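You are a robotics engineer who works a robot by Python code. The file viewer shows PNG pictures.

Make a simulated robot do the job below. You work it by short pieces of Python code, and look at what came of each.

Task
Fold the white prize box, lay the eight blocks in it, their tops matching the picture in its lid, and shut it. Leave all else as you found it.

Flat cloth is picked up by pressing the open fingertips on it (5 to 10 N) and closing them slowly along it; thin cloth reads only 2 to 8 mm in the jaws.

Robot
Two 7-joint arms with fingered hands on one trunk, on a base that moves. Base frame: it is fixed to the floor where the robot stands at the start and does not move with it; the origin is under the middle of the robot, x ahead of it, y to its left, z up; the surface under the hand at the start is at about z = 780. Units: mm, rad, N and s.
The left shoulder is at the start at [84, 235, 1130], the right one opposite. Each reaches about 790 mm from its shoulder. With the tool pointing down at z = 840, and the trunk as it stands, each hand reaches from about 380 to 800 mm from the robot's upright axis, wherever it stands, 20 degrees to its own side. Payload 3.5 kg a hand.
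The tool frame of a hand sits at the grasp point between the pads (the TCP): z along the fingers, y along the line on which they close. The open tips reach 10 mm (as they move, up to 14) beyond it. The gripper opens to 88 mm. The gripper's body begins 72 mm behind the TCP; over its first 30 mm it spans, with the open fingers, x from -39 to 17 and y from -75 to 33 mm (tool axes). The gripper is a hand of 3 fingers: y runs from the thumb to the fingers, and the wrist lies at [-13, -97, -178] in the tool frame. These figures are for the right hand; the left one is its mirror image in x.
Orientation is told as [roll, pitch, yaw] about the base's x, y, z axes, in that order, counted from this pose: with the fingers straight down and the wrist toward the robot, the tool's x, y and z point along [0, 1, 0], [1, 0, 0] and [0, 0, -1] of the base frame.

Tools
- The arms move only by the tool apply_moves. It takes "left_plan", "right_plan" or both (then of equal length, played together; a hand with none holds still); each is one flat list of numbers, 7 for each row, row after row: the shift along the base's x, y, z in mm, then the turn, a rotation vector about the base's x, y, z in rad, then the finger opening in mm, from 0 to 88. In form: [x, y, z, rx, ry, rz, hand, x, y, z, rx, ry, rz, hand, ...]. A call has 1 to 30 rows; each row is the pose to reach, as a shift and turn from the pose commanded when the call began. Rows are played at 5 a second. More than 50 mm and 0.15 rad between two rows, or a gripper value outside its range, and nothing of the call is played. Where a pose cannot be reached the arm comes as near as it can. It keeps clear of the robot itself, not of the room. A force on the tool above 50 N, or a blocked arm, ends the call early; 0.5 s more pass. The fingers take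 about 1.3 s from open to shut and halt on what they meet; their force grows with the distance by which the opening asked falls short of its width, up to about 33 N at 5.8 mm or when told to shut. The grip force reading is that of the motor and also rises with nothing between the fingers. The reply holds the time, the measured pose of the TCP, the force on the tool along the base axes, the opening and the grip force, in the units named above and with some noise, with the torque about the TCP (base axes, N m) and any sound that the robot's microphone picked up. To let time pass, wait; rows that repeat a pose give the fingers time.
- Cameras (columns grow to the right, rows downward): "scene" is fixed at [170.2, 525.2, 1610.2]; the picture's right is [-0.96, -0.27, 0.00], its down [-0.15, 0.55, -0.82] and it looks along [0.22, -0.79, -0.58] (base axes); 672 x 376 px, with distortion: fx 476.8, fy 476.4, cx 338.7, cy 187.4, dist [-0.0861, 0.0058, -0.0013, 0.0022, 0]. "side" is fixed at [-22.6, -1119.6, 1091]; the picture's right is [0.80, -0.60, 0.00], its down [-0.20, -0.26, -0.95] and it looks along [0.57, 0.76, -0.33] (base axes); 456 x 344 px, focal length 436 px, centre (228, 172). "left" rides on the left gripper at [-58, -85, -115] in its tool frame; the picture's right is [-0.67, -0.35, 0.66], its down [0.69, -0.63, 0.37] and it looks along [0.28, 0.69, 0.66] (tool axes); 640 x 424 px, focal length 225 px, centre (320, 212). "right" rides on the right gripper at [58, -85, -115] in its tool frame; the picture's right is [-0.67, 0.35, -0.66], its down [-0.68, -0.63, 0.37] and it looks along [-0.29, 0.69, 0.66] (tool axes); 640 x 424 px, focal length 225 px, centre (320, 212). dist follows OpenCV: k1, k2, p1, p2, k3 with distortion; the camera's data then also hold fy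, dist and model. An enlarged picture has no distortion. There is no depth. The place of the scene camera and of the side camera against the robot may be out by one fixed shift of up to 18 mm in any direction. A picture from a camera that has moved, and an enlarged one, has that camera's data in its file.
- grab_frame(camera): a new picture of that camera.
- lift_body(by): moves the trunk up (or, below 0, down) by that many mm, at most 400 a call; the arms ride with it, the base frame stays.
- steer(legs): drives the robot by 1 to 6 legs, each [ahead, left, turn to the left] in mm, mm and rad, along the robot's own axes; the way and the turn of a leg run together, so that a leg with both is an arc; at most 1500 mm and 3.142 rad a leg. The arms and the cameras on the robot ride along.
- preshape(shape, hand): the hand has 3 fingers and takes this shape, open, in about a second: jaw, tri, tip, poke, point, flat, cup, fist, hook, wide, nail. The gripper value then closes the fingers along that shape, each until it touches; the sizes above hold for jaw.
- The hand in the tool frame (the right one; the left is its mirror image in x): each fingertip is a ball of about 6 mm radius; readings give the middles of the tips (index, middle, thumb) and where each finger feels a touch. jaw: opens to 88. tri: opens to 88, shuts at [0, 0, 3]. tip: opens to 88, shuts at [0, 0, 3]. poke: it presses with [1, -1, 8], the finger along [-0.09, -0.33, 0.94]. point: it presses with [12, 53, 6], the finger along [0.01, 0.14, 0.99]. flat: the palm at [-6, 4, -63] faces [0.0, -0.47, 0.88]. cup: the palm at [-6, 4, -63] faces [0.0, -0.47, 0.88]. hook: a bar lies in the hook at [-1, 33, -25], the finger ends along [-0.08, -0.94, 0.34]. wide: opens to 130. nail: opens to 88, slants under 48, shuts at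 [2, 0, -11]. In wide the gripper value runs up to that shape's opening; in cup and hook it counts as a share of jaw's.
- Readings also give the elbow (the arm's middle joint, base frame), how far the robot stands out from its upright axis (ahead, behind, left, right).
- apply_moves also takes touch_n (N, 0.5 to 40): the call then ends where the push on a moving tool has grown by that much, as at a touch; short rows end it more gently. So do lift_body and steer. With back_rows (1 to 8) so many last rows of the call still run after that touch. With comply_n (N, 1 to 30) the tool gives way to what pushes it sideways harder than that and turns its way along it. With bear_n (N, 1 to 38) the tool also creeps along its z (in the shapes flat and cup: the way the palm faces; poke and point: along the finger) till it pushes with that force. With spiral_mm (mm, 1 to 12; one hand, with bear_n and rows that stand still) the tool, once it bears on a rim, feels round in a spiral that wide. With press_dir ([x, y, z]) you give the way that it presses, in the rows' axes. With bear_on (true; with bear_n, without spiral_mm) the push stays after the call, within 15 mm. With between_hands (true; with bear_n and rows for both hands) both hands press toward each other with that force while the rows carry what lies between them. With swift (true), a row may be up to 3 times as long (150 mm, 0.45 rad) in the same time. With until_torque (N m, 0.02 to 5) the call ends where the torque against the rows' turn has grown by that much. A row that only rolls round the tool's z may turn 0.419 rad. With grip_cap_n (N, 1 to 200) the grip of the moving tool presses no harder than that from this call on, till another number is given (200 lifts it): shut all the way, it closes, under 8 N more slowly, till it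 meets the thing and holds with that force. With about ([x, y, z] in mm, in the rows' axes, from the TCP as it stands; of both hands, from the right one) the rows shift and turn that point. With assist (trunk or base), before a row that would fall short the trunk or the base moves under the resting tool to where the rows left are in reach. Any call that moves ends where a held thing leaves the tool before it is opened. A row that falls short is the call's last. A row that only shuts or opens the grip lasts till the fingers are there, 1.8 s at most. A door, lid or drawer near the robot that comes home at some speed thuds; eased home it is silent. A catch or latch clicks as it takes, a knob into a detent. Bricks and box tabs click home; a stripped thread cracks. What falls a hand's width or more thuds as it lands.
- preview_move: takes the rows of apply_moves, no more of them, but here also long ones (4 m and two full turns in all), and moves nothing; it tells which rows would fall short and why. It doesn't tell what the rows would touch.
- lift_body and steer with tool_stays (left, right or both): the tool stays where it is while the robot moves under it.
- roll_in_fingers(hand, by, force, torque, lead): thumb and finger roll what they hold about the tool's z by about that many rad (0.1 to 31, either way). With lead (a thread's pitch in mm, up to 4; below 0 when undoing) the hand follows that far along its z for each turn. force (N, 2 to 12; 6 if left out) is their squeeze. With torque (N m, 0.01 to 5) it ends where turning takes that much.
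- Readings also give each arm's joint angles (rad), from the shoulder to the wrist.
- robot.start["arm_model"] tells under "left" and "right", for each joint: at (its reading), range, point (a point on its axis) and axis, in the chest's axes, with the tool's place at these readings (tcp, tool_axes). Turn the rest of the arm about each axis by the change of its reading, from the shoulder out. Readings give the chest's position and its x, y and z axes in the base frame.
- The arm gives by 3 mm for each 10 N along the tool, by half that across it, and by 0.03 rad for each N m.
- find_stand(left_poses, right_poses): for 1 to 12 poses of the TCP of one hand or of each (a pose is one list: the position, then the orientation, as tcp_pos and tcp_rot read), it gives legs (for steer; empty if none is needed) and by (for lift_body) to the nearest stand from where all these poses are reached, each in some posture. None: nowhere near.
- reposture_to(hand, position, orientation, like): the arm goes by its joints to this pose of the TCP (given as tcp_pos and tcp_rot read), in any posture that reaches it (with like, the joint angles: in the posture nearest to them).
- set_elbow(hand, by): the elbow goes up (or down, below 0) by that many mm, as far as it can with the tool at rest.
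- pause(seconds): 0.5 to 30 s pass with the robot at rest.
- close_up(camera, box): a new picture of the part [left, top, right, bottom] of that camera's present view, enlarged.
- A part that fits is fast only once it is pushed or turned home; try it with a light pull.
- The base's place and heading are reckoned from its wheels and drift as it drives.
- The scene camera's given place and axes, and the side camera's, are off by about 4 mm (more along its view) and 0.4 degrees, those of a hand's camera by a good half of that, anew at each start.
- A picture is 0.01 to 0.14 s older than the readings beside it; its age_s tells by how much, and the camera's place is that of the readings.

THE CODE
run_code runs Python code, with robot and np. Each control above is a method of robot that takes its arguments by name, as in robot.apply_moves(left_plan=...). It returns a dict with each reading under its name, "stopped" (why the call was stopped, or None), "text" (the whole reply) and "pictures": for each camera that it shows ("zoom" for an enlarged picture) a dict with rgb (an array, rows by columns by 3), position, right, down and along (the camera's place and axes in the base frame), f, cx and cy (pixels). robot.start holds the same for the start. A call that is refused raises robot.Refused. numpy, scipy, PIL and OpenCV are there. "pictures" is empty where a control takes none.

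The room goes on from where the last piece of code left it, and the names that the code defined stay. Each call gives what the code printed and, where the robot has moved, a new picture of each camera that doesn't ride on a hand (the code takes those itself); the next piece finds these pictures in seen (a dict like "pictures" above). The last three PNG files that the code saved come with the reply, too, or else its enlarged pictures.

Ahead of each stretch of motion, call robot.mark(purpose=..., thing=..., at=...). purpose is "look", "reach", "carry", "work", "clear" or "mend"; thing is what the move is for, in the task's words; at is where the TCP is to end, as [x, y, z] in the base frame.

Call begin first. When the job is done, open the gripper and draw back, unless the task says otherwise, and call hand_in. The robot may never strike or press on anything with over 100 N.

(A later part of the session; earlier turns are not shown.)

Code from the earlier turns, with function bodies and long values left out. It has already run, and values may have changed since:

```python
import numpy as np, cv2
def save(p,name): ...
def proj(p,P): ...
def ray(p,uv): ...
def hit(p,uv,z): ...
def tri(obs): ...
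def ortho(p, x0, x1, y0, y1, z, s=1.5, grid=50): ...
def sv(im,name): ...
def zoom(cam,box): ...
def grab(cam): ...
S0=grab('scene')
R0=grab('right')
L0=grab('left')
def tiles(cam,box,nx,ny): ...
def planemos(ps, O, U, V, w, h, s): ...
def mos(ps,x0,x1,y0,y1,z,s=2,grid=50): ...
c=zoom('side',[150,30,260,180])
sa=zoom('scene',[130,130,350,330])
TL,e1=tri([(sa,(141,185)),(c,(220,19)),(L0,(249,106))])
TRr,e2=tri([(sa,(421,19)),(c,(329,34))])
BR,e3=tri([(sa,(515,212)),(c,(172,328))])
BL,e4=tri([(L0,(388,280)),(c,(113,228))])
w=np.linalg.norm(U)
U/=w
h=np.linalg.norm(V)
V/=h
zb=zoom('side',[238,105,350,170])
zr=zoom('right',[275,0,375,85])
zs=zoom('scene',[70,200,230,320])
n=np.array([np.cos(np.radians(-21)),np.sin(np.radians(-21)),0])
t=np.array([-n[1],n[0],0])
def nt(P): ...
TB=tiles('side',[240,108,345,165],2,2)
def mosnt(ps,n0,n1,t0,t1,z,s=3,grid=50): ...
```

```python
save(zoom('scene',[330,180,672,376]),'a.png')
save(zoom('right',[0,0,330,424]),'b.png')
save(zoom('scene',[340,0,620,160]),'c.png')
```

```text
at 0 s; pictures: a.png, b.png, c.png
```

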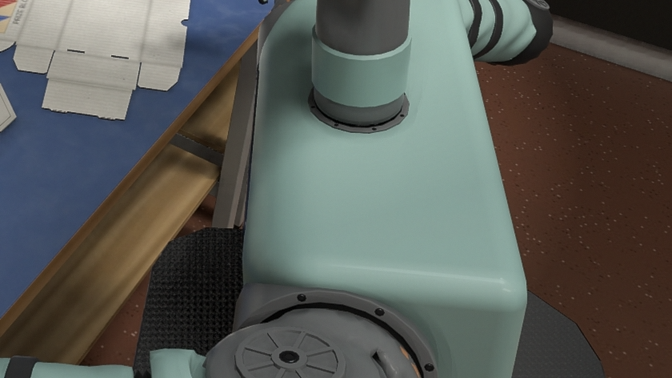

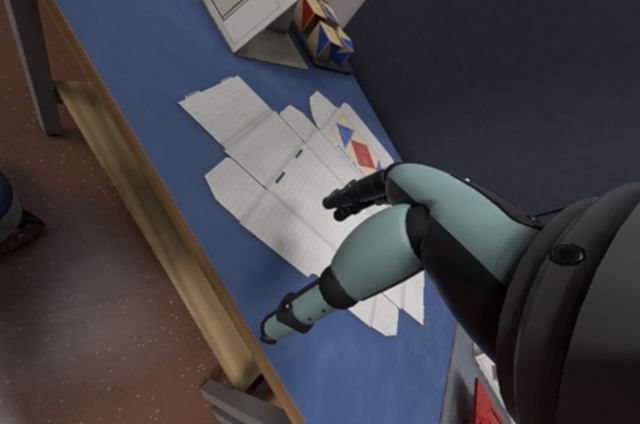

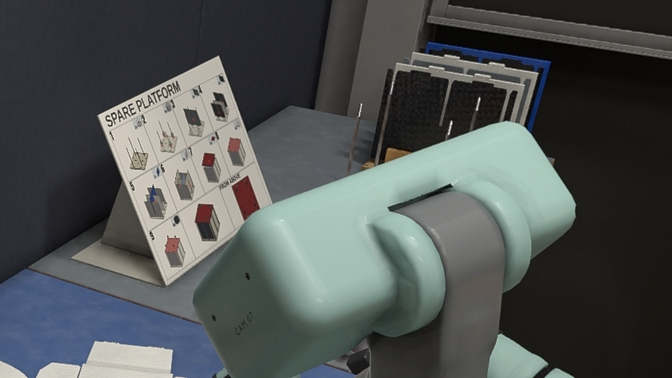

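```python
for nm,uv,zs_ in [('base',(22,210),[100,200,300]),('wheel',(44,225),[0,50,100]),('wheel2',(10,250),[0,50,100]),('legL',(52,135),[0]),('legR',(202,390),[0]),('beam',(58,100),[100,200]),('beam2',(235,388),[100,200]),('edge',(45,2),[780]),('edge2',(303,422),[780])]:
    for z in zs_:
        P=hit(R0,uv,z);print(nm,z,P.round(),nt(P))
for uv in [(407,345),(412,320),(430,305),(455,304),(640,370),(620,345)]:
    print(uv,[hit(S0,uv,z).round()[:2] for z in (200,300,400,800)])
from scipy.spatial.transform import Rotation as Rot
AM=robot.start['arm_model']
R00=np.array([[0,1,0],[1,0,0],[0,0,-1.]]).T
def rpy2R(r): return Rot.from_euler('xyz',r).as_matrix()@R00
def R2rpy(R): return Rot.from_matrix(R@R00.T).as_euler('xyz')
def rv(v): return Rot.from_rotvec(v).as_matrix()
def fk(h,q,chest=None,full=False):
    m=AM[h];R=np.eye(3);p=np.zeros(3);pts=[];axs=[]
    for i in range(7):
        a=np.array(m['axis'][i]);a=a/np.linalg.norm(a);c=np.array(m['point'][i])
        pts.append(R@c+p);axs.append(R@a)
        th=q[i]-m['at'][i];K=np.array([[0,-a[2],a[1]],[a[2],0,-a[0]],[-a[1],a[0],0]])
        Ri=np.eye(3)+np.sin(th)*K+(1-np.cos(th))*K@K
        p=p+R@(c-Ri@c);R=R@Ri
    P=R@np.array(m['tcp'])+p;T=R@np.array(m['tool_axes']).T
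    pts=np.array(pts);axs=np.array(axs)
    if chest is not None:
        cp,cR=chest;P=cR@P+cp;T=cR@T;pts=pts@cR.T+cp;axs=axs@cR.T
    return (P,T,pts,axs) if full else (P,T)
st=robot.start
def chest_of(s): return (np.array(s['chest position']),np.array(s['chest axes']).T)
for h in ['left','right']:
    P,T,pts,axs=fk(h,st[h+'_joint angles'],chest_of(st),True);print(P,R2rpy(T));print(pts.round())
    print(((pts-P)@T).round(),(axs@T).round(2))
```

```text
base 100 [ 214. -144.  100.] [251.2 -57.7 100. ]
base 200 [ 198. -184.  200.] [ 251.1 -100.6  200. ]
base 300 [ 183. -224.  300.] [ 251.  -143.5  300. ]
wheel 0 [ 228. -169.    0.] [273.5 -76.2   0. ]
wheel 50 [ 220. -186.   50.] [272.4 -94.6  50. ]
wheel 100 [ 213. -203.  100.] [ 271.3 -113.   100. ]
wheel2 0 [ 138. -183.    0.] [ 194.2 -121.1    0. ]
wheel2 50 [ 135. -199.   50.] [ 197.  -137.3   50. ]
wheel2 100 [ 131. -215.  100.] [ 199.7 -153.5  100. ]
legL 0 [452.  68.   0.] [398.  225.6   0. ]
legR 0 [  81. -883.    0.] [ 391.9 -795.2    0. ]
beam 100 [515. 108. 100.] [441.9 284.9 100. ]
beam 200 [466.  40. 200.] [421.  204.6 200. ]
beam2 100 [ 124. -945.  100.] [ 454.6 -837.5  100. ]
beam2 200 [ 119. -897.  200.] [ 432.3 -795.3  200. ]
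edge 780 [ 252. -263.  780.] [ 329.6 -155.2  780. ]
edge2 780 [  90. -706.  780.] [ 336.8 -627.   780. ]
(407, 345) [array([ 217., -539.]), array([ 214., -463.]), array([ 211., -388.]), array([197., -86.])]
(412, 320) [array([ 217., -654.]), array([ 214., -570.]), array([ 211., -487.]), array([ 197., -152.])]
(430, 305) [array([ 162., -744.]), array([ 162., -654.]), array([ 163., -564.]), array([ 165., -204.])]
(455, 304) [array([  69., -774.]), array([  76., -682.]), array([  83., -589.]), array([ 112., -221.])]
(640, 370) [array([-579., -630.]), array([-525., -548.]), array([-472., -466.]), array([-260., -139.])]
(620, 345) [array([-527., -726.]), array([-478., -637.]), array([-428., -548.]), array([-231., -193.])]
[ 511.45383383   -1.72648199 1006.47300545] [-4.87900070e-04 -8.40036324e-05 -1.41506041e-03]
[[  60.  173. 1117.]
 [  83.  235. 1131.]
 [ 169.  257. 1118.]
 [ 380.  282. 1095.]
 [ 410.  195. 1122.]
 [ 415.   11. 1184.]
 [ 448.   11. 1140.]]
[[ 174. -451. -110.]
 [ 236. -429. -124.]
 [ 258. -342. -111.]
 [ 283. -132.  -89.]
 [ 197. -101. -116.]
 [  13.  -97. -178.]
 [  13.  -64. -134.]] [[-0.96 -0.05  0.29]
 [-0.3   0.22 -0.93]
 [-0.25 -0.96 -0.15]
 [-0.32 -0.06  0.95]
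 [ 0.95 -0.02  0.32]
 [ 0.5  -0.87  0.03]
 [-0.   -0.6  -0.8 ]]
[ 154.28562844 -568.7570024   904.49697385] [-1.61268000e-03 -4.47211481e-04 -2.84934544e-05]
[[  60. -173. 1117.]
 [  47. -238. 1125.]
 [ -22. -285. 1090.]
 [-168. -418. 1011.]
 [-104. -487. 1028.]
 [  57. -581. 1082.]
 [  90. -581. 1038.]]
[[ 396.  -94. -213.]
 [ 330. -107. -221.]
 [ 283. -176. -186.]
 [ 150. -323. -107.]
 [  81. -258. -124.]
 [ -13.  -97. -178.]
 [ -13.  -64. -134.]] [[-0.96  0.05 -0.29]
 [ 0.21 -0.55 -0.81]
 [-0.51 -0.76  0.39]
 [-0.13 -0.38 -0.92]
 [-0.48  0.83 -0.28]
 [-0.86  0.25  0.44]
 [ 0.    0.6   0.8 ]]
at 0 s; pictures: none, as the robot has not moved
```

```python
from scipy.spatial.transform import Slerp
ST=dict(robot.start)
def upd(r):
    for k,v in r.items():
        if k not in('pictures','text'): ST[k]=v
    return r
def pose(h): return np.array(ST[h+'_tcp_pos'],float),rpy2R(ST[h+'_tcp_rot'])
def Rz(d): return rv([0,0,np.radians(d)])
def Ry(d): return rv([0,np.radians(d),0])
def Rx(d): return rv([np.radians(d),0,0])
def ik(h,P,T,q0,chest,it=80):
    q=np.array(q0,float);lo,hi=np.array(AM[h]['range']).T
    for i in range(it):
        p,t_,pts,axs=fk(h,q,chest,True)
        e=np.r_[(P-p)/300,Rot.from_matrix(T@t_.T).as_rotvec()]
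        if np.linalg.norm(e)<1e-3: break
        J=np.vstack([np.cross(axs,p-pts).T/300,axs.T])
        dq=J.T@np.linalg.solve(J@J.T+0.003*np.eye(6),e)
        m=np.abs(dq).max()
        if m>0.4:dq*=0.4/m
        q=np.clip(q+dq,lo+0.03,hi-0.03)
    return q,np.linalg.norm(e)
def rows_from(h,W,base=None):
    p0,R0_=base if base is not None else pose(h);out=[]
    for P,R,g in W: out+=list(np.asarray(P)-p0)+list(Rot.from_matrix(R@R0_.T).as_rotvec())+[float(g)]
    return [float(x) for x in out]
def prev(h,W):
    r=robot.preview_move(**{h+'_plan':rows_from(h,W)});return r['text']
# box frame as seen from a stand (robot frame)
def Bq(u,v,w): return np.array([521+u,-51+v,780+w])
tests={'front':('right',[(Bq(-115,-60,60),R00,40),(Bq(-115,-60,0),Ry(-6)@R00,40),(Bq(-20,-60,55),R00,40)]),
'backfar':('right',[(Bq(0,-130,120),R00,40),(Bq(240,-130,0),Ry(6)@R00,40),(Bq(180,-130,150),R00,40),(Bq(0,-130,190),R00,40)]),
'side':('right',[(Bq(0,-240,120),Rz(45)@R00,40),(Bq(0,-245,0),Rz(90)@R00,40),(Bq(0,-120,130),Rz(90)@R00,40),(Bq(0,-90,20),Rz(90)@R00,40)]),
'hold':('left',[(Bq(0,40,120),Rz(-45)@R00,40),(Bq(0,30,0),Rz(-60)@R00,40)]),
'sideL':('left',[(Bq(0,240,220),Rz(-45)@R00,40),(Bq(0,245,0),Rz(-90)@R00,40),(Bq(0,120,130),Rz(-90)@R00,40),(Bq(0,90,20),Rz(-90)@R00,40)])}
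for k,(h,W) in tests.items(): print(k,prev(h,W),'\n')
```

```text
front right hand would fall short: row 1, 2, 3 (row 1: joint 4 at its end (1 is at the shoulder); short by 378.0 mm and 0.0 rad; another posture of the arm reaches the last pose; with assist the robot looks for a place from which the rows are in reach)
right fingertips at the last pose, as now bent (base frame): [[550.0, -104.0, 834.0], [550.0, -118.0, 833.0], [451.0, -109.0, 835.0]] 

backfar right hand would fall short: row 2, 3 (row 2: the arm is stretched; short by 30.0 mm and 0.017 rad; another posture of the arm reaches the last pose; with assist the robot looks for a place from which the rows are in reach)
right fingertips at the last pose, as now bent (base frame): [[570.0, -174.0, 969.0], [570.0, -188.0, 968.0], [471.0, -179.0, 970.0]] 

side every row is in reach
right fingertips at the last pose, as now bent (base frame): [[516.0, -90.0, 799.0], [530.0, -89.0, 798.0], [520.0, -189.0, 800.0]] 

hold every row is in reach
left fingertips at the last pose, as now bent (base frame): [[539.0, -65.0, 780.0], [552.0, -59.0, 779.0], [494.0, 23.0, 781.0]] 

sideL every row is in reach
left fingertips at the last pose, as now bent (base frame): [[514.0, -9.0, 800.0], [528.0, -10.0, 799.0], [519.0, 90.0, 801.0]]
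at 0 s; pictures: scene, side
```

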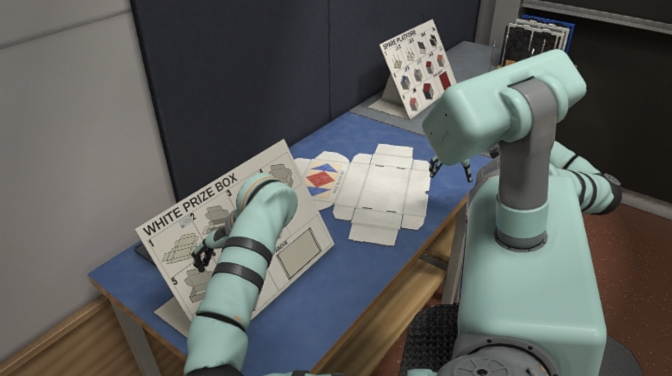

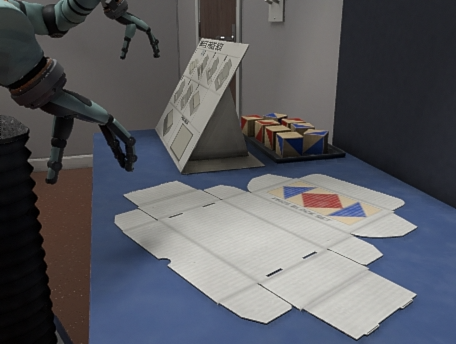

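```python
via=[(np.array([330,-500,930.]),Rz(10)@R00,60),(np.array([440,-330,950.]),Rz(15)@R00,40)]
for k in ['front','backfar']:
    h,W=tests[k];print(k,prev(h,via+W),'\n')
print(prev('left',[(Bq(-115,60,60),R00,40),(Bq(-115,60,0),Ry(-6)@R00,40),(Bq(-20,60,55),R00,40)]))
def track(h,W,q0,chest,verbose=True,N=8):
    q=np.array(q0);p0,R0_=fk(h,q,chest);res=[]
    for P,R,g in W:
        for s in np.linspace(0,1,N+1)[1:]:
            q,e=ik(h,p0+(P-p0)*s,rv(Rot.from_matrix(R@R0_.T).as_rotvec()*s)@R0_,q,chest)
        p0,R0_=P,R
        pts=fk(h,q,chest,True)[2]
        if verbose:print(np.round(P),q.round(2),'err%.3f'%e,'elbow',pts[3].round())
        res.append((q,e))
    return res
ch=chest_of(ST)
for k,(h,W) in tests.items():
    print(k);track(h,(via if h=='right' else [])+W,ST[h+'_joint angles'],ch)
print(robot.find_stand(right_poses=[list(Bq(240,-130,0))+[0,0.1,0],list(Bq(-115,-60,0))+[0,-0.1,0]],left_poses=[list(Bq(0,30,0))+[0,0,-1.0]])['text'])
```

```text
front every row is in reach
right fingertips at the last pose, as now bent (base frame): [[550.0, -104.0, 834.0], [550.0, -118.0, 833.0], [451.0, -109.0, 835.0]] 

backfar right hand would fall short: row 4, 5 (row 4: the arm is stretched; short by 31.0 mm and 0.017 rad; another posture of the arm reaches the last pose; with assist the robot looks for a place from which the rows are in reach)
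right fingertips at the last pose, as now bent (base frame): [[570.0, -174.0, 969.0], [570.0, -188.0, 968.0], [471.0, -179.0, 970.0]] 

every row is in reach
left fingertips at the last pose, as now bent (base frame): [[548.0, 5.0, 835.0], [549.0, 19.0, 834.0], [449.0, 10.0, 836.0]]
front
[ 330. -500.  930.] [-0.52  1.12  0.84  2.09  1.87 -1.41  0.28] err0.000 elbow [ -42. -516. 1039.]
[ 440. -330.  950.] [ 0.3   1.66 -0.12  2.23  1.6  -1.11  0.89] err0.000 elbow [ 118. -537. 1142.]
[ 406 -111  840] [ 0.85  0.78 -0.96  2.35  1.15 -2.19  2.14] err0.000 elbow [ 270. -402.  956.]
[ 406 -111  780] [ 0.74  0.78 -1.12  2.27  0.72 -1.94  2.06] err0.000 elbow [ 244. -407.  933.]
[ 501 -111  835] [ 0.99  0.77 -0.95  2.02  1.08 -1.84  1.84] err0.000 elbow [ 300. -390.  984.]
backfar
[ 330. -500.  930.] [-0.52  1.12  0.84  2.09  1.87 -1.41  0.28] err0.000 elbow [ -42. -516. 1039.]
[ 440. -330.  950.] [ 0.3   1.66 -0.12  2.23  1.6  -1.11  0.89] err0.000 elbow [ 118. -537. 1142.]
[ 521 -181  900] [ 0.99  0.97 -0.75  2.06  1.29 -1.81  1.67] err0.000 elbow [ 282. -438. 1024.]
[ 761 -181  780] [ 1.42  0.42 -1.38  0.46  1.57 -0.89  0.68] err0.143 elbow [ 372. -255. 1044.]
[ 701 -181  930] [ 1.77  0.82 -1.69  1.16  1.63 -0.97  1.15] err0.000 elbow [ 365. -338. 1174.]
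[ 521 -181  970] [ 1.97  1.25 -1.78  2.1   1.44 -1.22  1.8 ] err0.000 elbow [ 288. -429. 1242.]
side
[ 330. -500.  930.] [-0.52  1.12  0.84  2.09  1.87 -1.41  0.28] err0.000 elbow [ -42. -516. 1039.]
[ 440. -330.  950.] [ 0.3   1.66 -0.12  2.23  1.6  -1.11  0.89] err0.000 elbow [ 118. -537. 1142.]
[ 521 -291  900] [ 0.71  1.21 -0.41  1.8   1.83 -1.3   0.13] err0.000 elbow [ 208. -498. 1038.]
[ 521 -296  780] [ 0.78  0.9  -0.5   1.25  2.18 -1.69 -0.87] err0.000 elbow [ 251. -439.  977.]
[ 521 -171  910] [ 1.04  0.91 -0.61  1.56  2.21 -1.69 -0.36] err0.000 elbow [ 299. -421. 1026.]
[ 521 -141  800] [ 0.9   0.72 -0.64  1.44  1.96 -1.54 -0.53] err0.000 elbow [ 289. -387.  965.]
hold
[521 -11 900] [ 1.13  0.51 -0.77  1.75  1.32 -1.61  0.87] err0.000 elbow [339. 310. 986.]
[521 -21 780] [ 0.97  0.42 -0.83  1.5   1.24 -1.26  0.29] err0.000 elbow [309. 296. 936.]
sideL
[ 521  189 1000] [ 0.97  0.91 -0.29  1.9   1.85 -1.86  0.66] err0.000 elbow [ 287.  432. 1020.]
[521 194 780] [ 0.74  0.57 -0.27  1.38  1.89 -1.88 -0.57] err0.000 elbow [260. 368. 918.]
[521  69 910] [ 1.04  0.52 -0.43  1.54  1.97 -1.93 -0.09] err0.000 elbow [325. 326. 971.]
[521  39 800] [ 0.89  0.34 -0.45  1.38  1.68 -1.76 -0.35] err0.000 elbow [297. 287. 919.]
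legs: [[300.0, 375.0, 0.0], [0.0, 0.0, -0.524]]
by: -100.0
at 0 s; pictures: scene, side
```

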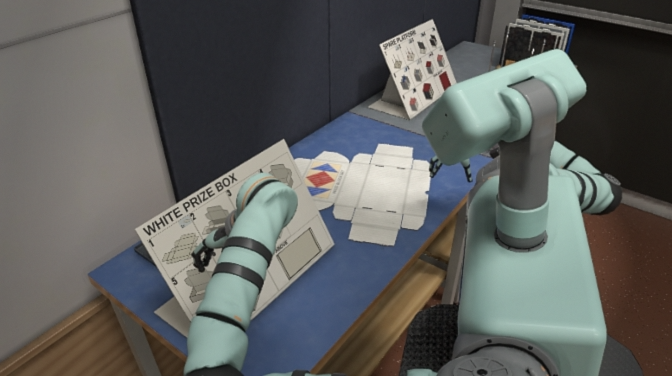

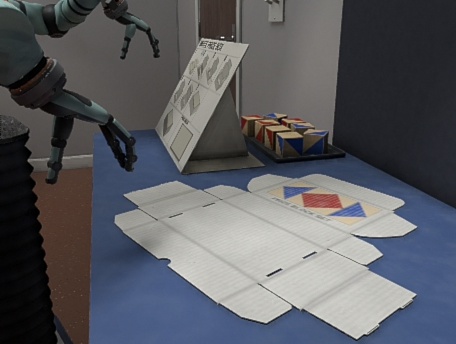

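```python
from scipy.interpolate import PchipInterpolator
CMD={}
def base(h):
    p,R=pose(h)
    if h in CMD and np.linalg.norm(CMD[h][0]-p)<12: return CMD[h][0],CMD[h][1]
    return p,R
GR={'left':88.,'right':88.}
def dense(h,W,smooth=True,start=None):
    p0,R0_=base(h) if start is None else start[:2]
    g0=GR[h] if start is None else start[2]
    Ps=np.array([p0]+[np.asarray(w[0],float) for w in W]);Rs=[R0_]+[w[1] for w in W];gs=[g0]+[w[2] for w in W]
    ang=[np.linalg.norm(Rot.from_matrix(Rs[i+1]@Rs[i].T).as_rotvec()) for i in range(len(W))]
    d=np.maximum(np.maximum(np.linalg.norm(np.diff(Ps,axis=0),axis=1),np.array(ang)*150),1e-2)
    s=np.r_[0,np.cumsum(d)];ss=np.linspace(0,s[-1],600)
    P=PchipInterpolator(s,Ps)(ss) if smooth and len(W)>1 else np.stack([np.interp(ss,s,Ps[:,k]) for k in range(3)],1)
    R=Slerp(s,Rot.from_matrix(np.array(Rs)))(np.clip(ss,0,s[-1]));g=np.interp(ss,s,gs)
    return P,R,g
def plan(Ws,step=40,astep=0.13,smooth=True,N=None):
    D={};n_=1
    for h,W in Ws.items():
        P,R,g=dense(h,W,smooth)
        c=np.maximum(np.linalg.norm(np.diff(P,axis=0),axis=1)/step,(R[1:]*R[:-1].inv()).magnitude()/astep)+1e-9
        c=np.r_[0,np.cumsum(c)];D[h]=(P,R,g,c);n_=max(n_,int(np.ceil(c[-1]*1.03)))
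    if N: n_=max(n_,N)
    out={}
    for h,(P,R,g,c) in D.items():
        idx=[min(599,int(np.searchsorted(c,c[-1]*k/n_-1e-12))) for k in range(1,n_+1)];idx[-1]=599
        out[h]=[(P[i],R[i].as_matrix(),g[i]) for i in idx]
    return out
def show(r,hs=('left','right')):
    print('t',r.get('time_s'),'stopped:',r.get('stopped'))
    for h in hs:
        if h+'_tcp_pos' in r:
            print(' ',h,r[h+'_tcp_pos'],r[h+'_tcp_rot'],'F',r[h+'_ft_force'],'w',r[h+'_grip_width'],'gf',r[h+'_grip_force'])
    known=('time_s','left_','right_','trunk travel','robot x','stands out','chest ')
    for l in r['text'].split('\n'):
        if l.strip() and (not l.startswith(known) or 'touch' in l or 'mean' in l): print('  |',l)
def play(rows,quiet=False,**kw):
    n_=len(next(iter(rows.values())));r=None
    for a in range(0,n_,30):
        args={h+'_plan':rows_from(h,W[a:a+30],base(h)) for h,W in rows.items()}
        r=upd(robot.apply_moves(**args,**kw))
        for h,W in rows.items():
            last=W[a:a+30][-1];GR[h]=last[2]
            if r['stopped'] or kw.get('bear_n') or kw.get('comply_n'): CMD.pop(h,None)
            else: CMD[h]=(np.array(last[0]),last[1])
        if r['stopped']:break
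    if not quiet: show(r,tuple(rows))
    return r
def go(left=None,right=None,step=40,astep=0.13,smooth=True,N=None,**kw):
    Ws={h:W for h,W in(('left',left),('right',right)) if W}
    return play(plan(Ws,step,astep,smooth,N),**kw)
def pv(left=None,right=None):
    out=[]
    for h,W in(('left',left),('right',right)):
        if W: out.append(robot.preview_move(**{h+'_plan':rows_from(h,W,base(h))})['text'].split('\n')[0])
    return out
def mark(p,th,at): robot.mark(purpose=p,thing=th,at=[float(x) for x in at])
mark('reach','white prize box',[410,-190,960])
r=upd(robot.preshape(shape='nail',hand='right'));print(r['text'])
r=go(right=[([310,-490,940],R00,60),([395,-330,965],R00,40),([410,-190,960],R00,40)])
print(r['text'])
```

```text
time_s: 0.9
left_tcp_pos: [515.0, -3.2, 1004.2]
left_tcp_rot: [0.003, 0.002, -0.001]
left_ft_force: [0.1, -0.3, 0.7]
left_wrist_torque: [0.05, 0.01, -0.01]
left_grip_width: 87.3
left_grip_force: 0.0
left_shape: jaw
left_fingertips: [[-5.1, 50.0, 2.3], [8.9, 49.6, 3.1], [0.1, -50.0, 0.7]]
left_joint angles: [1.517, 0.541, -0.927, 1.829, 1.665, -2.286, 2.185]
left_elbow: [378.9, 282.0, 1093.3]
right_tcp_pos: [155.8, -571.0, 902.6]
right_tcp_rot: [0.002, 0.001, 0.002]
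right_ft_force: [-0.1, 0.1, 0.8]
right_wrist_torque: [0.01, 0.0, -0.01]
right_grip_width: 88.0
right_grip_force: 0.0
right_shape: nail
right_fingertips: [[0.3, 48.7, 1.9], [-8.9, -2.8, -35.6], [-0.4, -49.8, 1.8]]
right_joint angles: [-0.822, 0.649, 1.169, 2.086, 2.039, -1.532, -0.079]
right_elbow: [-167.5, -415.6, 1013.6]
trunk travel left (down, up): [-200.0, 255.0]
robot x, y, heading: [-1.5, -3.3, -0.003]
stands out: [578.0, 240.0, 340.0, 637.0]
chest position: [22.7, -1.6, 1122.1]
chest axes: [[0.985, 0.0003, -0.1726], [0.0, 1.0, 0.0015], [0.1726, -0.0015, 0.985]]
t 4.8 stopped: None
  right [408.2, -189.2, 960.9] [0.0, -0.001, -0.003] F [0.3, -0.1, 0.0] w 41.1 gf 0.0
  | right joints allow a turn about the tool's z of: [0.349, -0.524]
time_s: 4.8
left_tcp_pos: [515.3, -2.5, 1003.5]
left_tcp_rot: [0.003, 0.004, -0.001]
left_ft_force: [-0.1, -0.2, 0.9]
left_wrist_torque: [0.03, -0.02, 0.0]
left_grip_width: 87.3
left_grip_force: 0.0
left_shape: jaw
left_fingertips: [[-5.1, 50.0, 2.3], [8.9, 49.6, 3.1], [0.1, -50.0, 0.7]]
left_joint angles: [1.522, 0.543, -0.929, 1.836, 1.672, -2.292, 2.196]
left_elbow: [381.0, 281.8, 1097.4]
right_tcp_pos: [408.2, -189.2, 960.9]
right_tcp_rot: [0.0, -0.001, -0.003]
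right_ft_force: [0.3, -0.1, 0.0]
right_wrist_torque: [-0.01, 0.0, 0.0]
right_grip_width: 41.1
right_grip_force: 0.0
right_shape: nail
right_fingertips: [[0.8, 26.7, -11.2], [-7.0, -2.6, -40.1], [0.7, -27.2, -12.0]]
right_joint angles: [-0.595, 2.517, 0.801, 2.419, 1.367, -1.038, 2.087]
right_elbow: [213.4, -409.9, 1307.8]
right joints allow a turn about the tool's z of: [0.349, -0.524]
trunk travel left (down, up): [-200.0, 255.0]
robot x, y, heading: [-1.5, -3.3, -0.003]
stands out: [578.0, 230.0, 341.0, 488.0]
chest position: [24.9, -1.6, 1120.9]
chest axes: [[0.9845, 0.0002, -0.1751], [-0.0001, 1.0, 0.0007], [0.1751, -0.0007, 0.9845]]
at 5 s; pictures: scene, side
```

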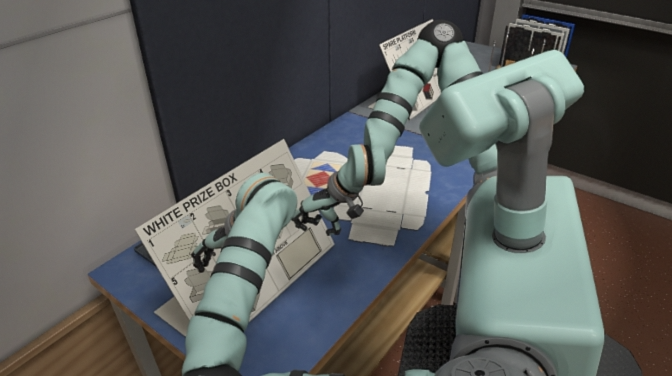

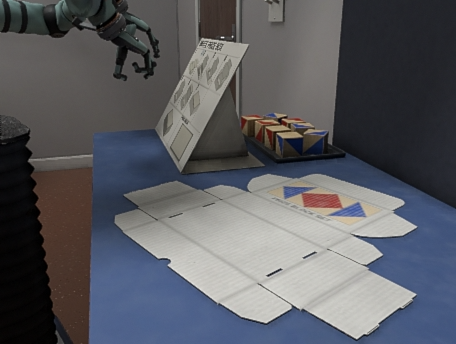

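```python
save(zoom('side',[98,35,174,92]),'a.png')
R1=grab('right');save(R1,'b.png')
P,R=pose('right');uv=proj(R1,P+R@np.array([0,0,-12]));print(uv)
save(zoom('right',[int(uv[0]-75),int(uv[1]-50),int(uv[0]+75),int(uv[1]+60)]),'c.png')
```

```text
[321.37337253 252.03085459]
at 5 s; pictures: a.png, b.png, c.png
```

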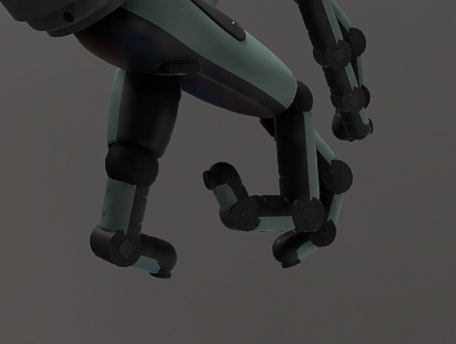

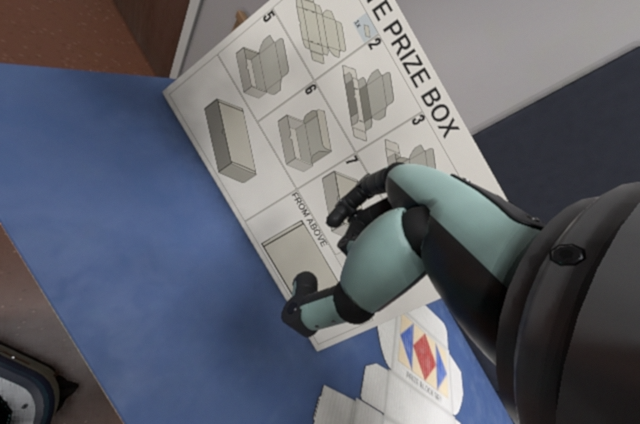

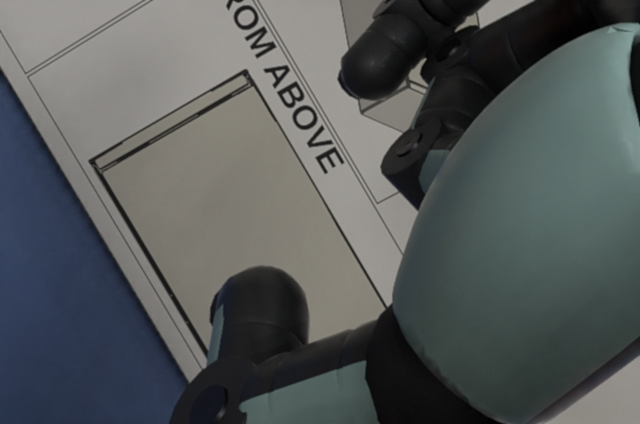

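```python
z1=zoom('side',[98,35,174,92])
im=planemos([z1],P+R@np.array([0,-80,-100]),R[:,1],R[:,2],160,120,6)
for k in range(-80,81,10): cv2.line(im,((k+80)*6,0),((k+80)*6,720),(0,120,0),1); cv2.putText(im,str(k),((k+80)*6,12),0,0.4,(255,255,0),1)
for k in range(-100,21,10): cv2.line(im,(0,(k+100)*6),(960,(k+100)*6),(0,120,0),1); cv2.putText(im,str(k),(0,(k+100)*6),0,0.4,(255,255,0),1)
im=(255*(im/255.)**0.6).astype(np.uint8)
for f in ST['right_fingertips']: cv2.circle(im,(int((f[1]+80)*6),int((f[2]+100)*6)),36,(255,0,0),1)
sv(im,'a.png')
```

```text
at 5 s; pictures: a.png
```

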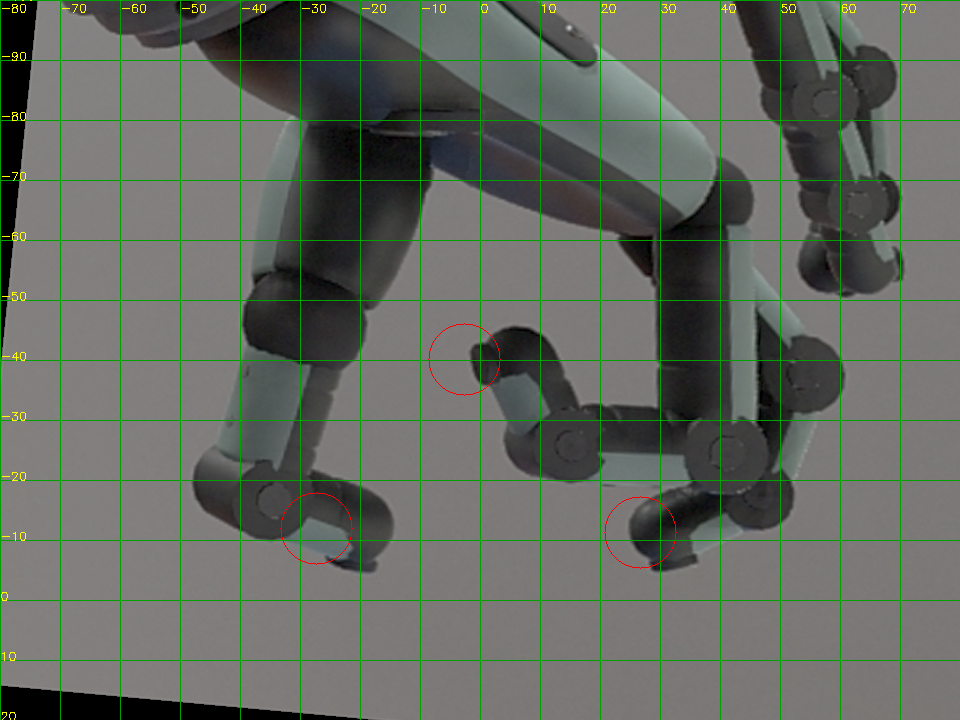

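```python
mark('reach','white prize box',[245,-790,960])
r=upd(robot.steer(legs=[[-168,-617,0.0],[0,0,0.052]]));CMD.clear();print(r['text'])
```

```text
time_s: 9.0
left_tcp_pos: [349.2, -593.8, 1003.3]
left_tcp_rot: [0.003, 0.002, 0.052]
left_ft_force: [0.5, 0.1, -0.5]
left_wrist_torque: [-0.02, 0.01, 0.02]
left_grip_width: 87.3
left_grip_force: 0.1
left_shape: jaw
left_fingertips: [[-5.1, 50.0, 2.3], [8.9, 49.6, 3.1], [0.1, -50.0, 0.7]]
left_joint angles: [1.522, 0.543, -0.929, 1.836, 1.672, -2.292, 2.194]
left_elbow: [200.5, -317.3, 1096.7]
right_tcp_pos: [253.5, -785.0, 960.3]
right_tcp_rot: [-0.001, 0.0, 0.049]
right_ft_force: [-0.1, 0.1, -0.2]
right_wrist_torque: [0.01, 0.01, 0.0]
right_grip_width: 41.1
right_grip_force: 0.0
right_shape: nail
right_fingertips: [[0.8, 26.7, -11.2], [-7.0, -2.6, -40.1], [0.7, -27.2, -12.0]]
right_joint angles: [-0.593, 2.513, 0.801, 2.421, 1.367, -1.038, 2.086]
right_elbow: [70.5, -1016.6, 1302.8]
trunk travel left (down, up): [-199.0, 255.0]
robot x, y, heading: [-162.1, -615.5, 0.054]
stands out: [578.0, 257.0, 340.0, 489.0]
chest position: [-139.6, -616.7, 1120.1]
chest axes: [[0.9832, 0.0522, -0.1749], [-0.0528, 0.9986, 0.0011], [0.1747, 0.0081, 0.9846]]
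at 9 s; pictures: scene, side
```

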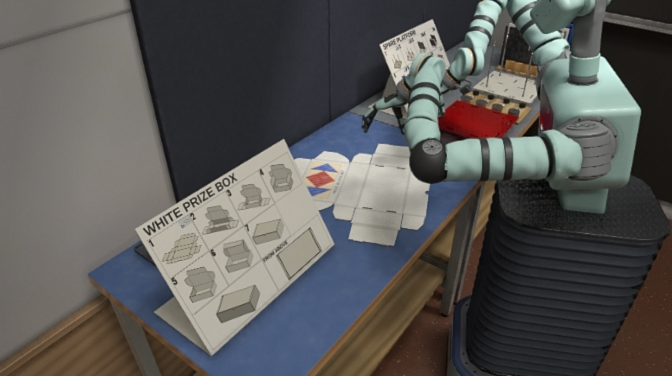

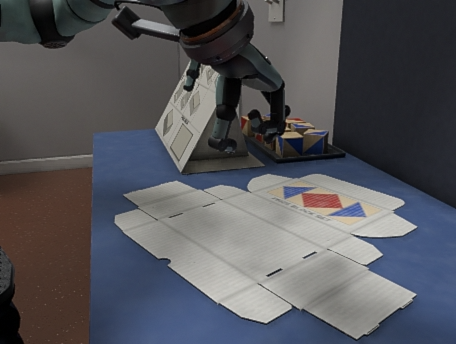

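```python
L1=grab('left');R1=grab('right')
save(L1,'c.png')
def ptiles(cam,pic,pts,nx,ny):
    uv=proj(pic,np.array(pts));H,W=pic['rgb'].shape[:2]
    l,t_=np.maximum(uv.min(0),3);r_,b=np.minimum(uv.max(0),[W-4,H-4])
    return tiles(cam,[l,t_,r_,b],nx,ny)
cs=[[x,y,783] for x in(200,690) for y in(-370,-920)]
TL1=ptiles('left',L1,cs,3,2);TR1=ptiles('right',R1,cs,3,2)
sv(mos(TL1,190,710,-940,-350,783),'a.png');sv(mos(TR1,190,710,-940,-350,783),'b.png')
```

```text
at 9 s; pictures: c.png, a.png, b.png
```

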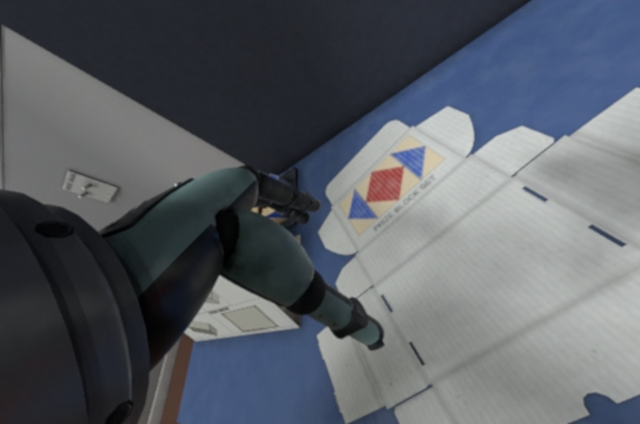

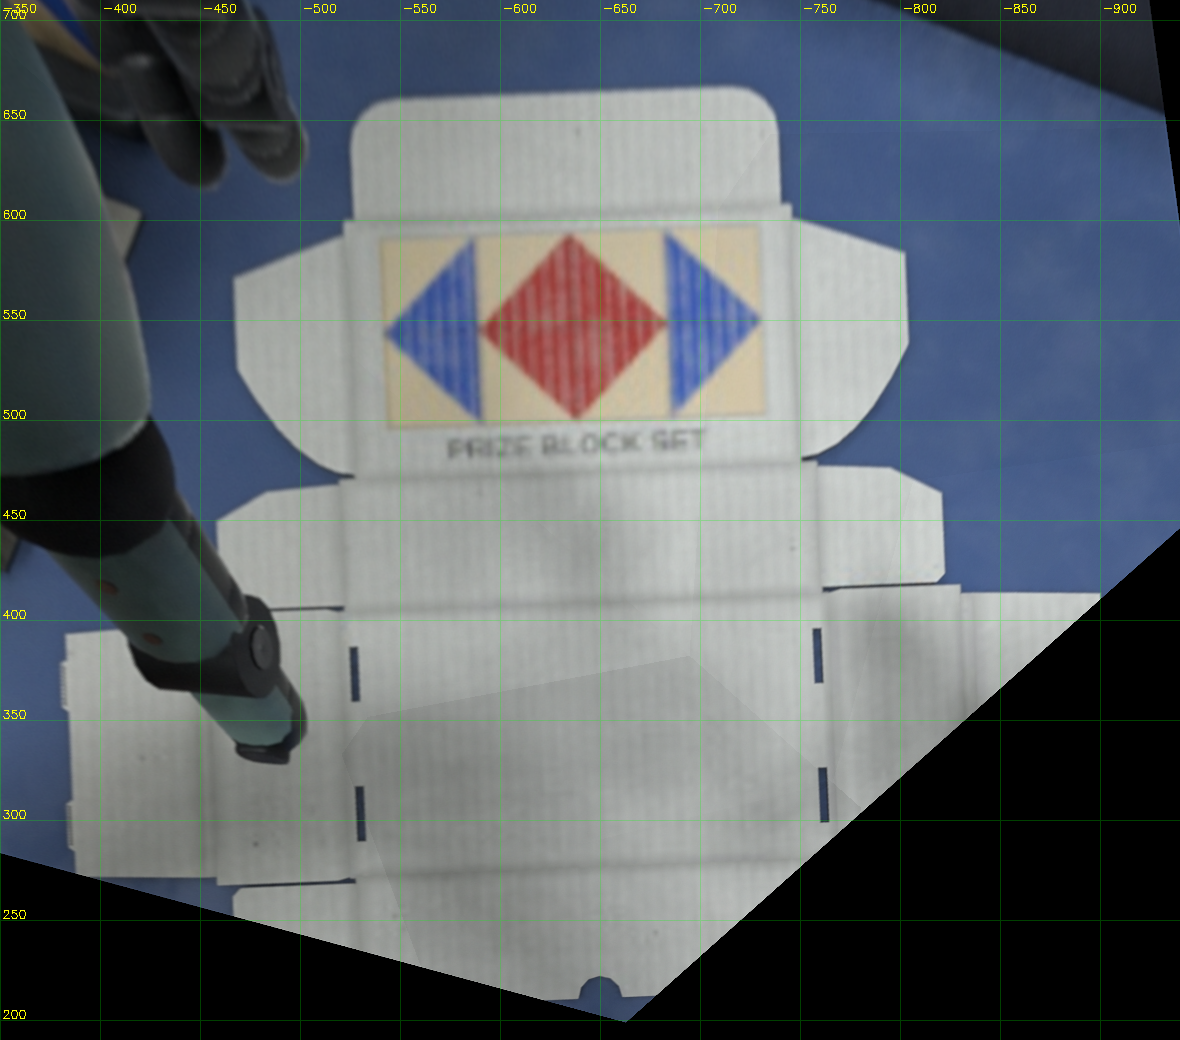

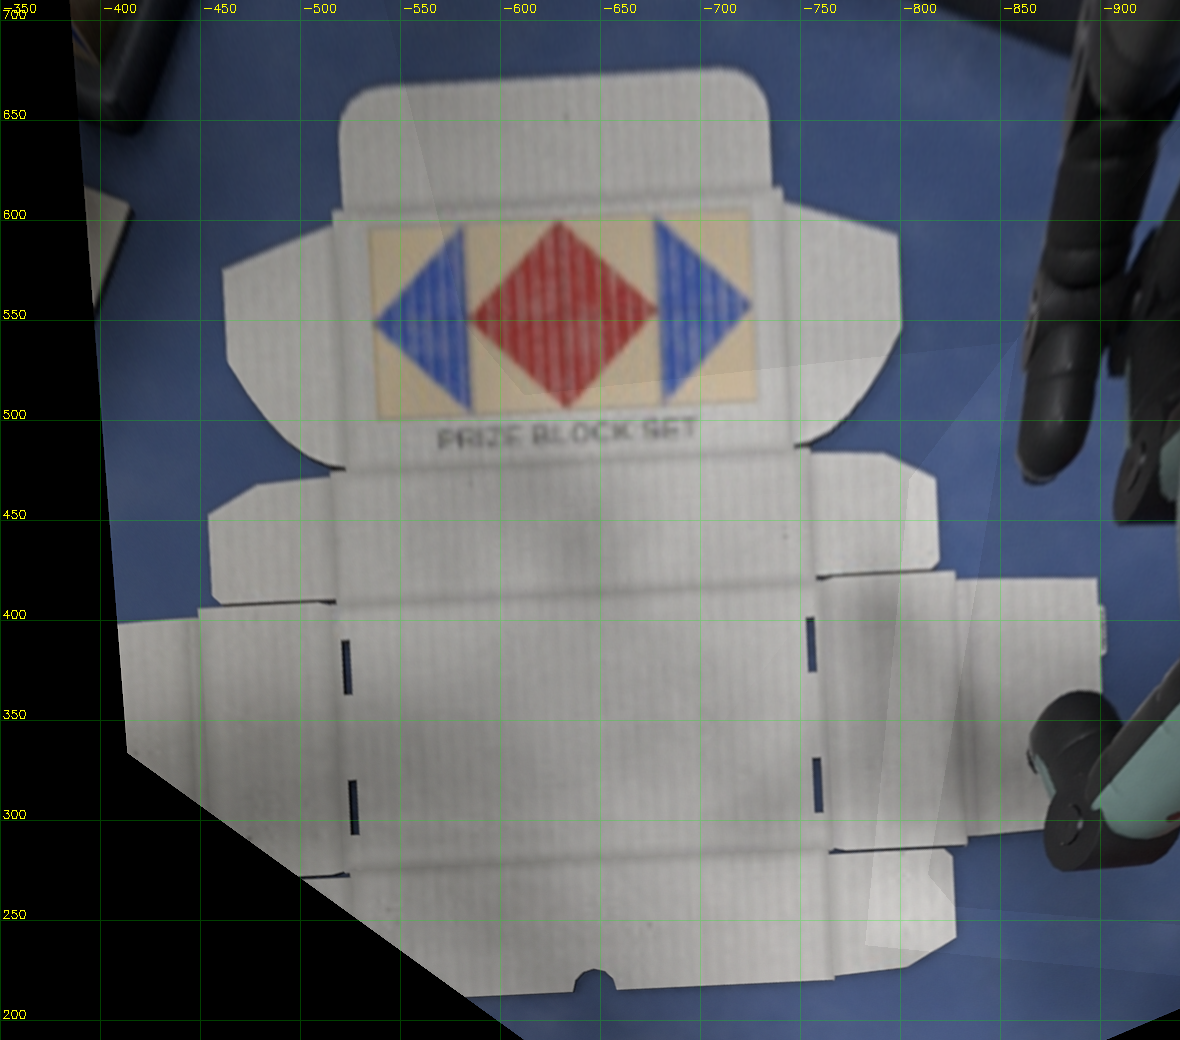

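```python
BC=np.array([345.,-643,780]);BH=2.5
def B(u,v,w): return BC+Rz(BH)@np.array([u,v,w],float)
def toB(P): return np.round(Rz(BH).T@(np.asarray(P)-BC),1)
def O(yaw=0,pitch=0,roll=0): return Rz(BH+yaw)@Ry(pitch)@Rx(roll)@R00
def at(P,R,off): return np.asarray(P)-R@np.asarray(off,float)
def tips(h):
    p,R=pose(h);return np.array([toB(p+R@np.array(f)) for f in ST[h+'_fingertips']])
TH=np.array([0.7,-27.2,-12.0]);IX=np.array([0.8,26.7,-11.2])
Rf=O(0,-6)
WL=[(B(10,45,120),O(-45),10),(B(10,40,25),O(-70),0)]
WR=[(at(B(-147,-75,90),Rf,TH),Rf,40),(at(B(-147,-55,20),Rf,TH),Rf,40)]
print(pv(WL,WR))
print(pv(None,WR+[(at(B(-137,-55,6),Rf,TH),Rf,40),(at(B(-115,-55,50),Rf,TH),Rf,40),(at(B(-35,-55,55),Rf,TH),Rf,40)]))
track('right',WR,ST['right_joint angles'],chest_of(ST));
```

```text
['every row is in reach', 'right hand would fall short: row 1, 2 (row 1: joint 1, 2 at its end (1 is at the shoulder); short by 63.0 mm and 0.052 rad; another posture of the arm reaches the last pose; with assist the robot looks for a place from which the rows are in reach)']
['right hand would fall short: row 1, 2, 3, 4, 5 (row 1: joint 1, 2 at its end (1 is at the shoulder); short by 63.0 mm and 0.052 rad; another posture of the arm reaches the last pose; with assist the robot looks for a place from which the rows are in reach)']
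[ 230. -724.  861.] [-1.12  2.54  1.07  2.45  1.   -1.55  2.71] err0.428 elbow [  117. -1028.  1232.]
[ 229. -704.  791.] [-1.12  2.54  0.94  2.4   0.85 -1.65  2.97] err0.809 elbow [  116. -1030.  1229.]
at 9 s; pictures: scene, side
```

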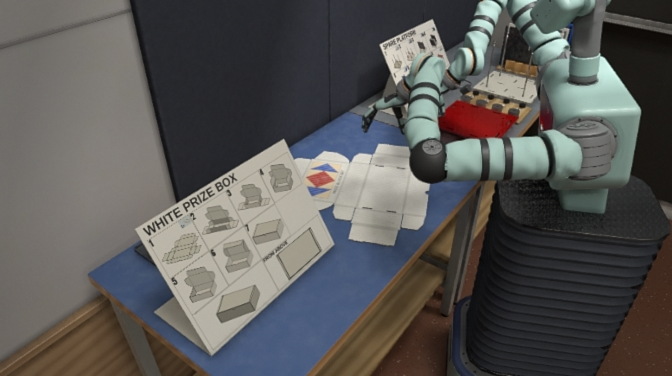

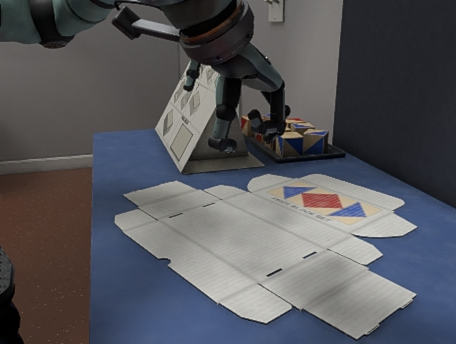

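```python
Ph=at(B(-147,-70,90),Rf,TH)
ch=chest_of(ST)
q1,e=ik('right',Ph,Rf,[0.85,0.9,-0.96,2.35,1.15,-2.19,2.14],ch);print(q1.round(2),e)
q0=np.array(ST['right_joint angles'])
for s in np.linspace(0,1,9):
    p,T,pts,_=fk('right',q0+(q1-q0)*s,ch,True);print(p.round(),pts[3].round(),pts[5].round())
```

```text
[ 0.82  0.82 -0.97  2.48  1.13 -2.33  2.26] 0.033107734367292696
[ 252. -782.  962.] [   71. -1017.  1307.] [ 155. -800. 1140.]
[ 278. -873.  985.] [   25. -1067.  1293.] [ 160. -858. 1150.]
[ 278. -942.  985.] [  -11. -1108.  1256.] [ 157. -904. 1143.]
[ 268. -980.  962.] [  -31. -1137.  1201.] [ 152. -931. 1121.]
[ 260. -980.  924.] [  -31. -1149.  1137.] [ 152. -933. 1089.]
[ 256. -945.  885.] [  -11. -1143.  1073.] [ 154. -909. 1057.]
[ 255. -883.  859.] [   26. -1118.  1017.] [ 155. -862. 1034.]
[ 250. -805.  849.] [   72. -1074.   976.] [ 146. -800. 1023.]
[ 235. -722.  857.] [  121. -1015.   955.] [ 121. -736. 1024.]
at 9 s; pictures: none, as the robot has not moved
```

```python
mark('reach','front wall of the box',Ph)
r=upd(robot.set_elbow(hand='right',by=-250));CMD.clear();show(r);print(r['right_joint angles'],r['right_elbow'])
WR=[(at(B(-140,-80,90),Rf,TH),Rf,40),(at(B(-147,-50,20),Rf,TH),Rf,40)]
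print(pv(None,WR+[(at(B(-137,-50,6),Rf,TH),Rf,40),(at(B(-115,-50,50),Rf,TH),Rf,40),(at(B(-35,-50,55),Rf,TH),Rf,40)]))
```

```text
t 10.0 stopped: None
  left [349.5, -593.8, 1003.4] [0.003, 0.002, 0.052] F [0.9, 0.3, -0.5] w 87.3 gf 0.0
  right [253.8, -785.0, 960.3] [-0.003, 0.001, 0.048] F [-0.8, 0.4, -0.8] w 41.1 gf 0.1
  | right hand out of reach, approached as far as the arm can: row 1
[-1.08, 2.379, 1.309, 2.405, 1.429, -1.342, 2.025] [78.6, -1058.6, 1246.8]
['right hand would fall short: row 1, 2, 3, 4, 5 (row 1: joint 1, 2 at its end (1 is at the shoulder); short by 59.0 mm and 0.052 rad; another posture of the arm reaches the last pose; with assist the robot looks for a place from which the rows are in reach)']
at 10 s; pictures: scene, side
```

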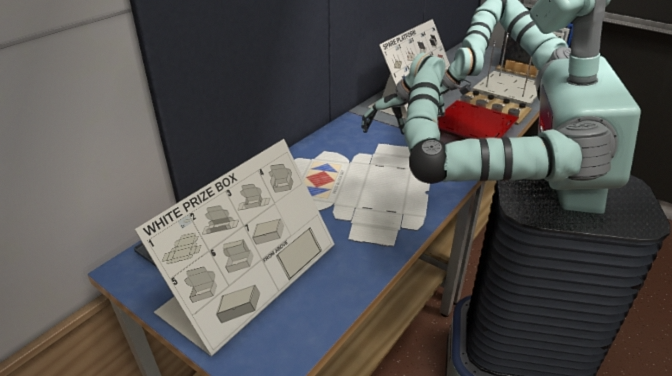

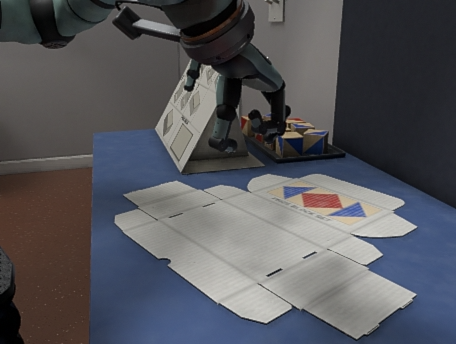

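```python
ch=chest_of(ST);q0=np.array(ST['right_joint angles'])
Ph=at(B(-120,-90,95),Rf,TH);print(Ph)
for seed in ([0.85,0.9,-0.96,2.35,1.15,-2.19,2.14],[0.5,1.4,-0.7,2.35,1.0,-1.5,1.8],[1.2,1.4,-1.4,2.35,0.8,-1.5,2.1],[0.2,1.5,-0.3,2.35,1.0,-1.5,1.8]):
    q1,e=ik('right',Ph,Rf,seed,ch);print(q1.round(2),round(e,3))
    Pp=np.array([fk('right',q0+(q1-q0)*s,ch)[0] for s in np.linspace(0,1,11)]);print('  ',Pp.min(0).round(),Pp.max(0).round(),fk('right',q1,ch,True)[2][3].round())
```

```text
[ 257.34888855 -737.61333872  865.90891146]
[ 0.85  0.92 -0.92  2.46  1.09 -2.12  2.12] 0.0
   [  252. -1011.   862.] [ 278. -738.  990.] [  120. -1037.   980.]
[ 0.81  0.9  -0.88  2.46  1.09 -2.15  2.09] 0.0
   [  252. -1015.   861.] [ 278. -738.  991.] [  114. -1034.   969.]
[ 1.27  1.08 -1.39  2.47  1.07 -1.89  2.36] 0.0
   [ 252. -988.  866.] [ 279. -738.  988.] [  163. -1038.  1081.]
[ 0.73  0.83 -0.8   2.45  1.08 -2.2   2.03] 0.0
   [  252. -1023.   858.] [ 278. -738.  992.] [  102. -1026.   947.]
at 10 s; pictures: none, as the robot has not moved
```

```python
print(hit(S0,(410,120),785).round(),hit(S0,(380,44),1046).round())
try:
    r=upd(robot.reposture_to(hand='right',position=[float(x) for x in Ph],orientation=[float(x) for x in R2rpy(Rf)],like=[1.1,1.0,-1.2,2.46,1.07,-1.95,2.25]));CMD.clear();show(r);print(r['right_joint angles'],r['right_elbow'])
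    WR=[(at(B(-147,-50,20),Rf,TH),Rf,40)]
    print(pv(None,WR+[(at(B(-137,-50,6),Rf,TH),Rf,40),(at(B(-115,-50,50),Rf,TH),Rf,40),(at(B(-35,-50,55),Rf,TH),Rf,40)]))
except robot.Refused as e: print(e)
```

```text
[  344. -1102.   785.] [  484. -1160.  1046.]
t 13.3 stopped: None
  left [349.3, -593.3, 1003.2] [0.003, 0.002, 0.052] F [-0.4, -0.3, 0.8] w 87.3 gf 0.1
  right [257.6, -737.6, 866.4] [-0.004, -0.105, 0.046] F [-0.1, 0.1, -0.2] w 41.1 gf 0.0
[1.065, 1.019, -1.157, 2.466, 1.103, -2.019, 2.262] [144.9, -1041.3, 1037.5]
['every row is in reach']
at 13 s; pictures: scene, side
```

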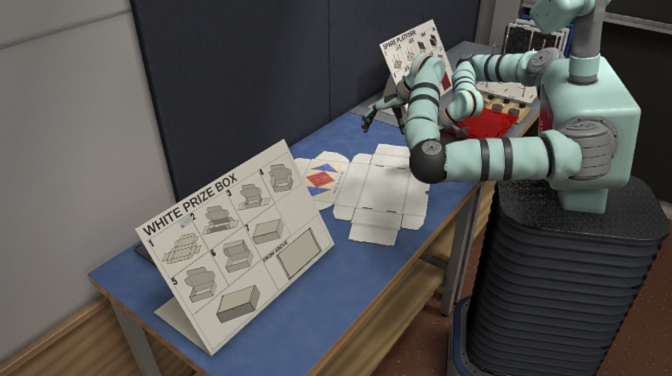

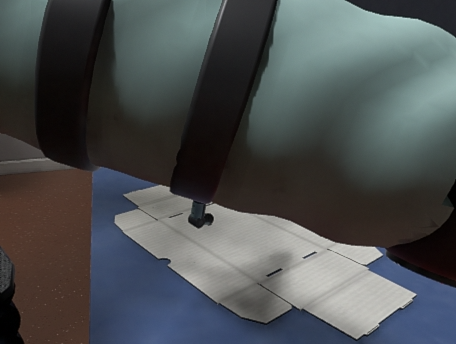

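```python
mark('reach','white prize box',B(10,40,12))
WL=[(B(10,48,120),O(-45),20),(B(10,40,19),O(-70),6)]
WR=[(at(B(-146,-55,45),Rf,TH),Rf,40),(at(B(-147,-50,14),Rf,TH),Rf,40)]
go(WL,WR)
mark('work','hold the base of the box down',B(10,40,12))
r=upd(robot.apply_moves(left_plan=[0,0,0,0,0,0,6]*3,bear_n=10,bear_on=True));CMD.pop('left',None);show(r)
print(tips('left'))
```

```text
t 16.5 stopped: None
  left [351.5, -601.8, 802.0] [-0.001, 0.0, -1.179] F [0.1, 0.0, 0.5] w 5.3 gf 0.1
  right [228.5, -699.0, 784.7] [-0.003, -0.103, 0.043] F [0.4, 0.7, -0.3] w 41.1 gf 0.0
  | left joints allow a turn about the tool's z of: [1.396, -1.92]
  | right joints allow a turn about the tool's z of: [0.524, -3.84]
t 17.5 stopped: None
  left [352.2, -600.7, 793.4] [0.001, 0.0, -1.177] F [-0.4, 0.8, 6.2] w 5.5 gf 0.0
  right [228.0, -698.9, 784.9] [-0.003, -0.103, 0.043] F [-0.8, 0.0, 0.5] w 41.1 gf 0.1
  | left_mean force: [0.29, 0.26, 1.31]
  | left_touch: [[-8.4, 9.0, 10.8], [5.4, 6.3, 9.3], [-3.1, -12.5, 10.3]]
  | right_mean force: [0.08, 0.03, 0.07]
  | left joints allow a turn about the tool's z of: [1.396, -1.92]
[[ 8.2 31.5  9.9]
 [20.4 37.8 10.1]
 [ 6.3 50.2 11.8]]
at 18 s; pictures: scene, side
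```

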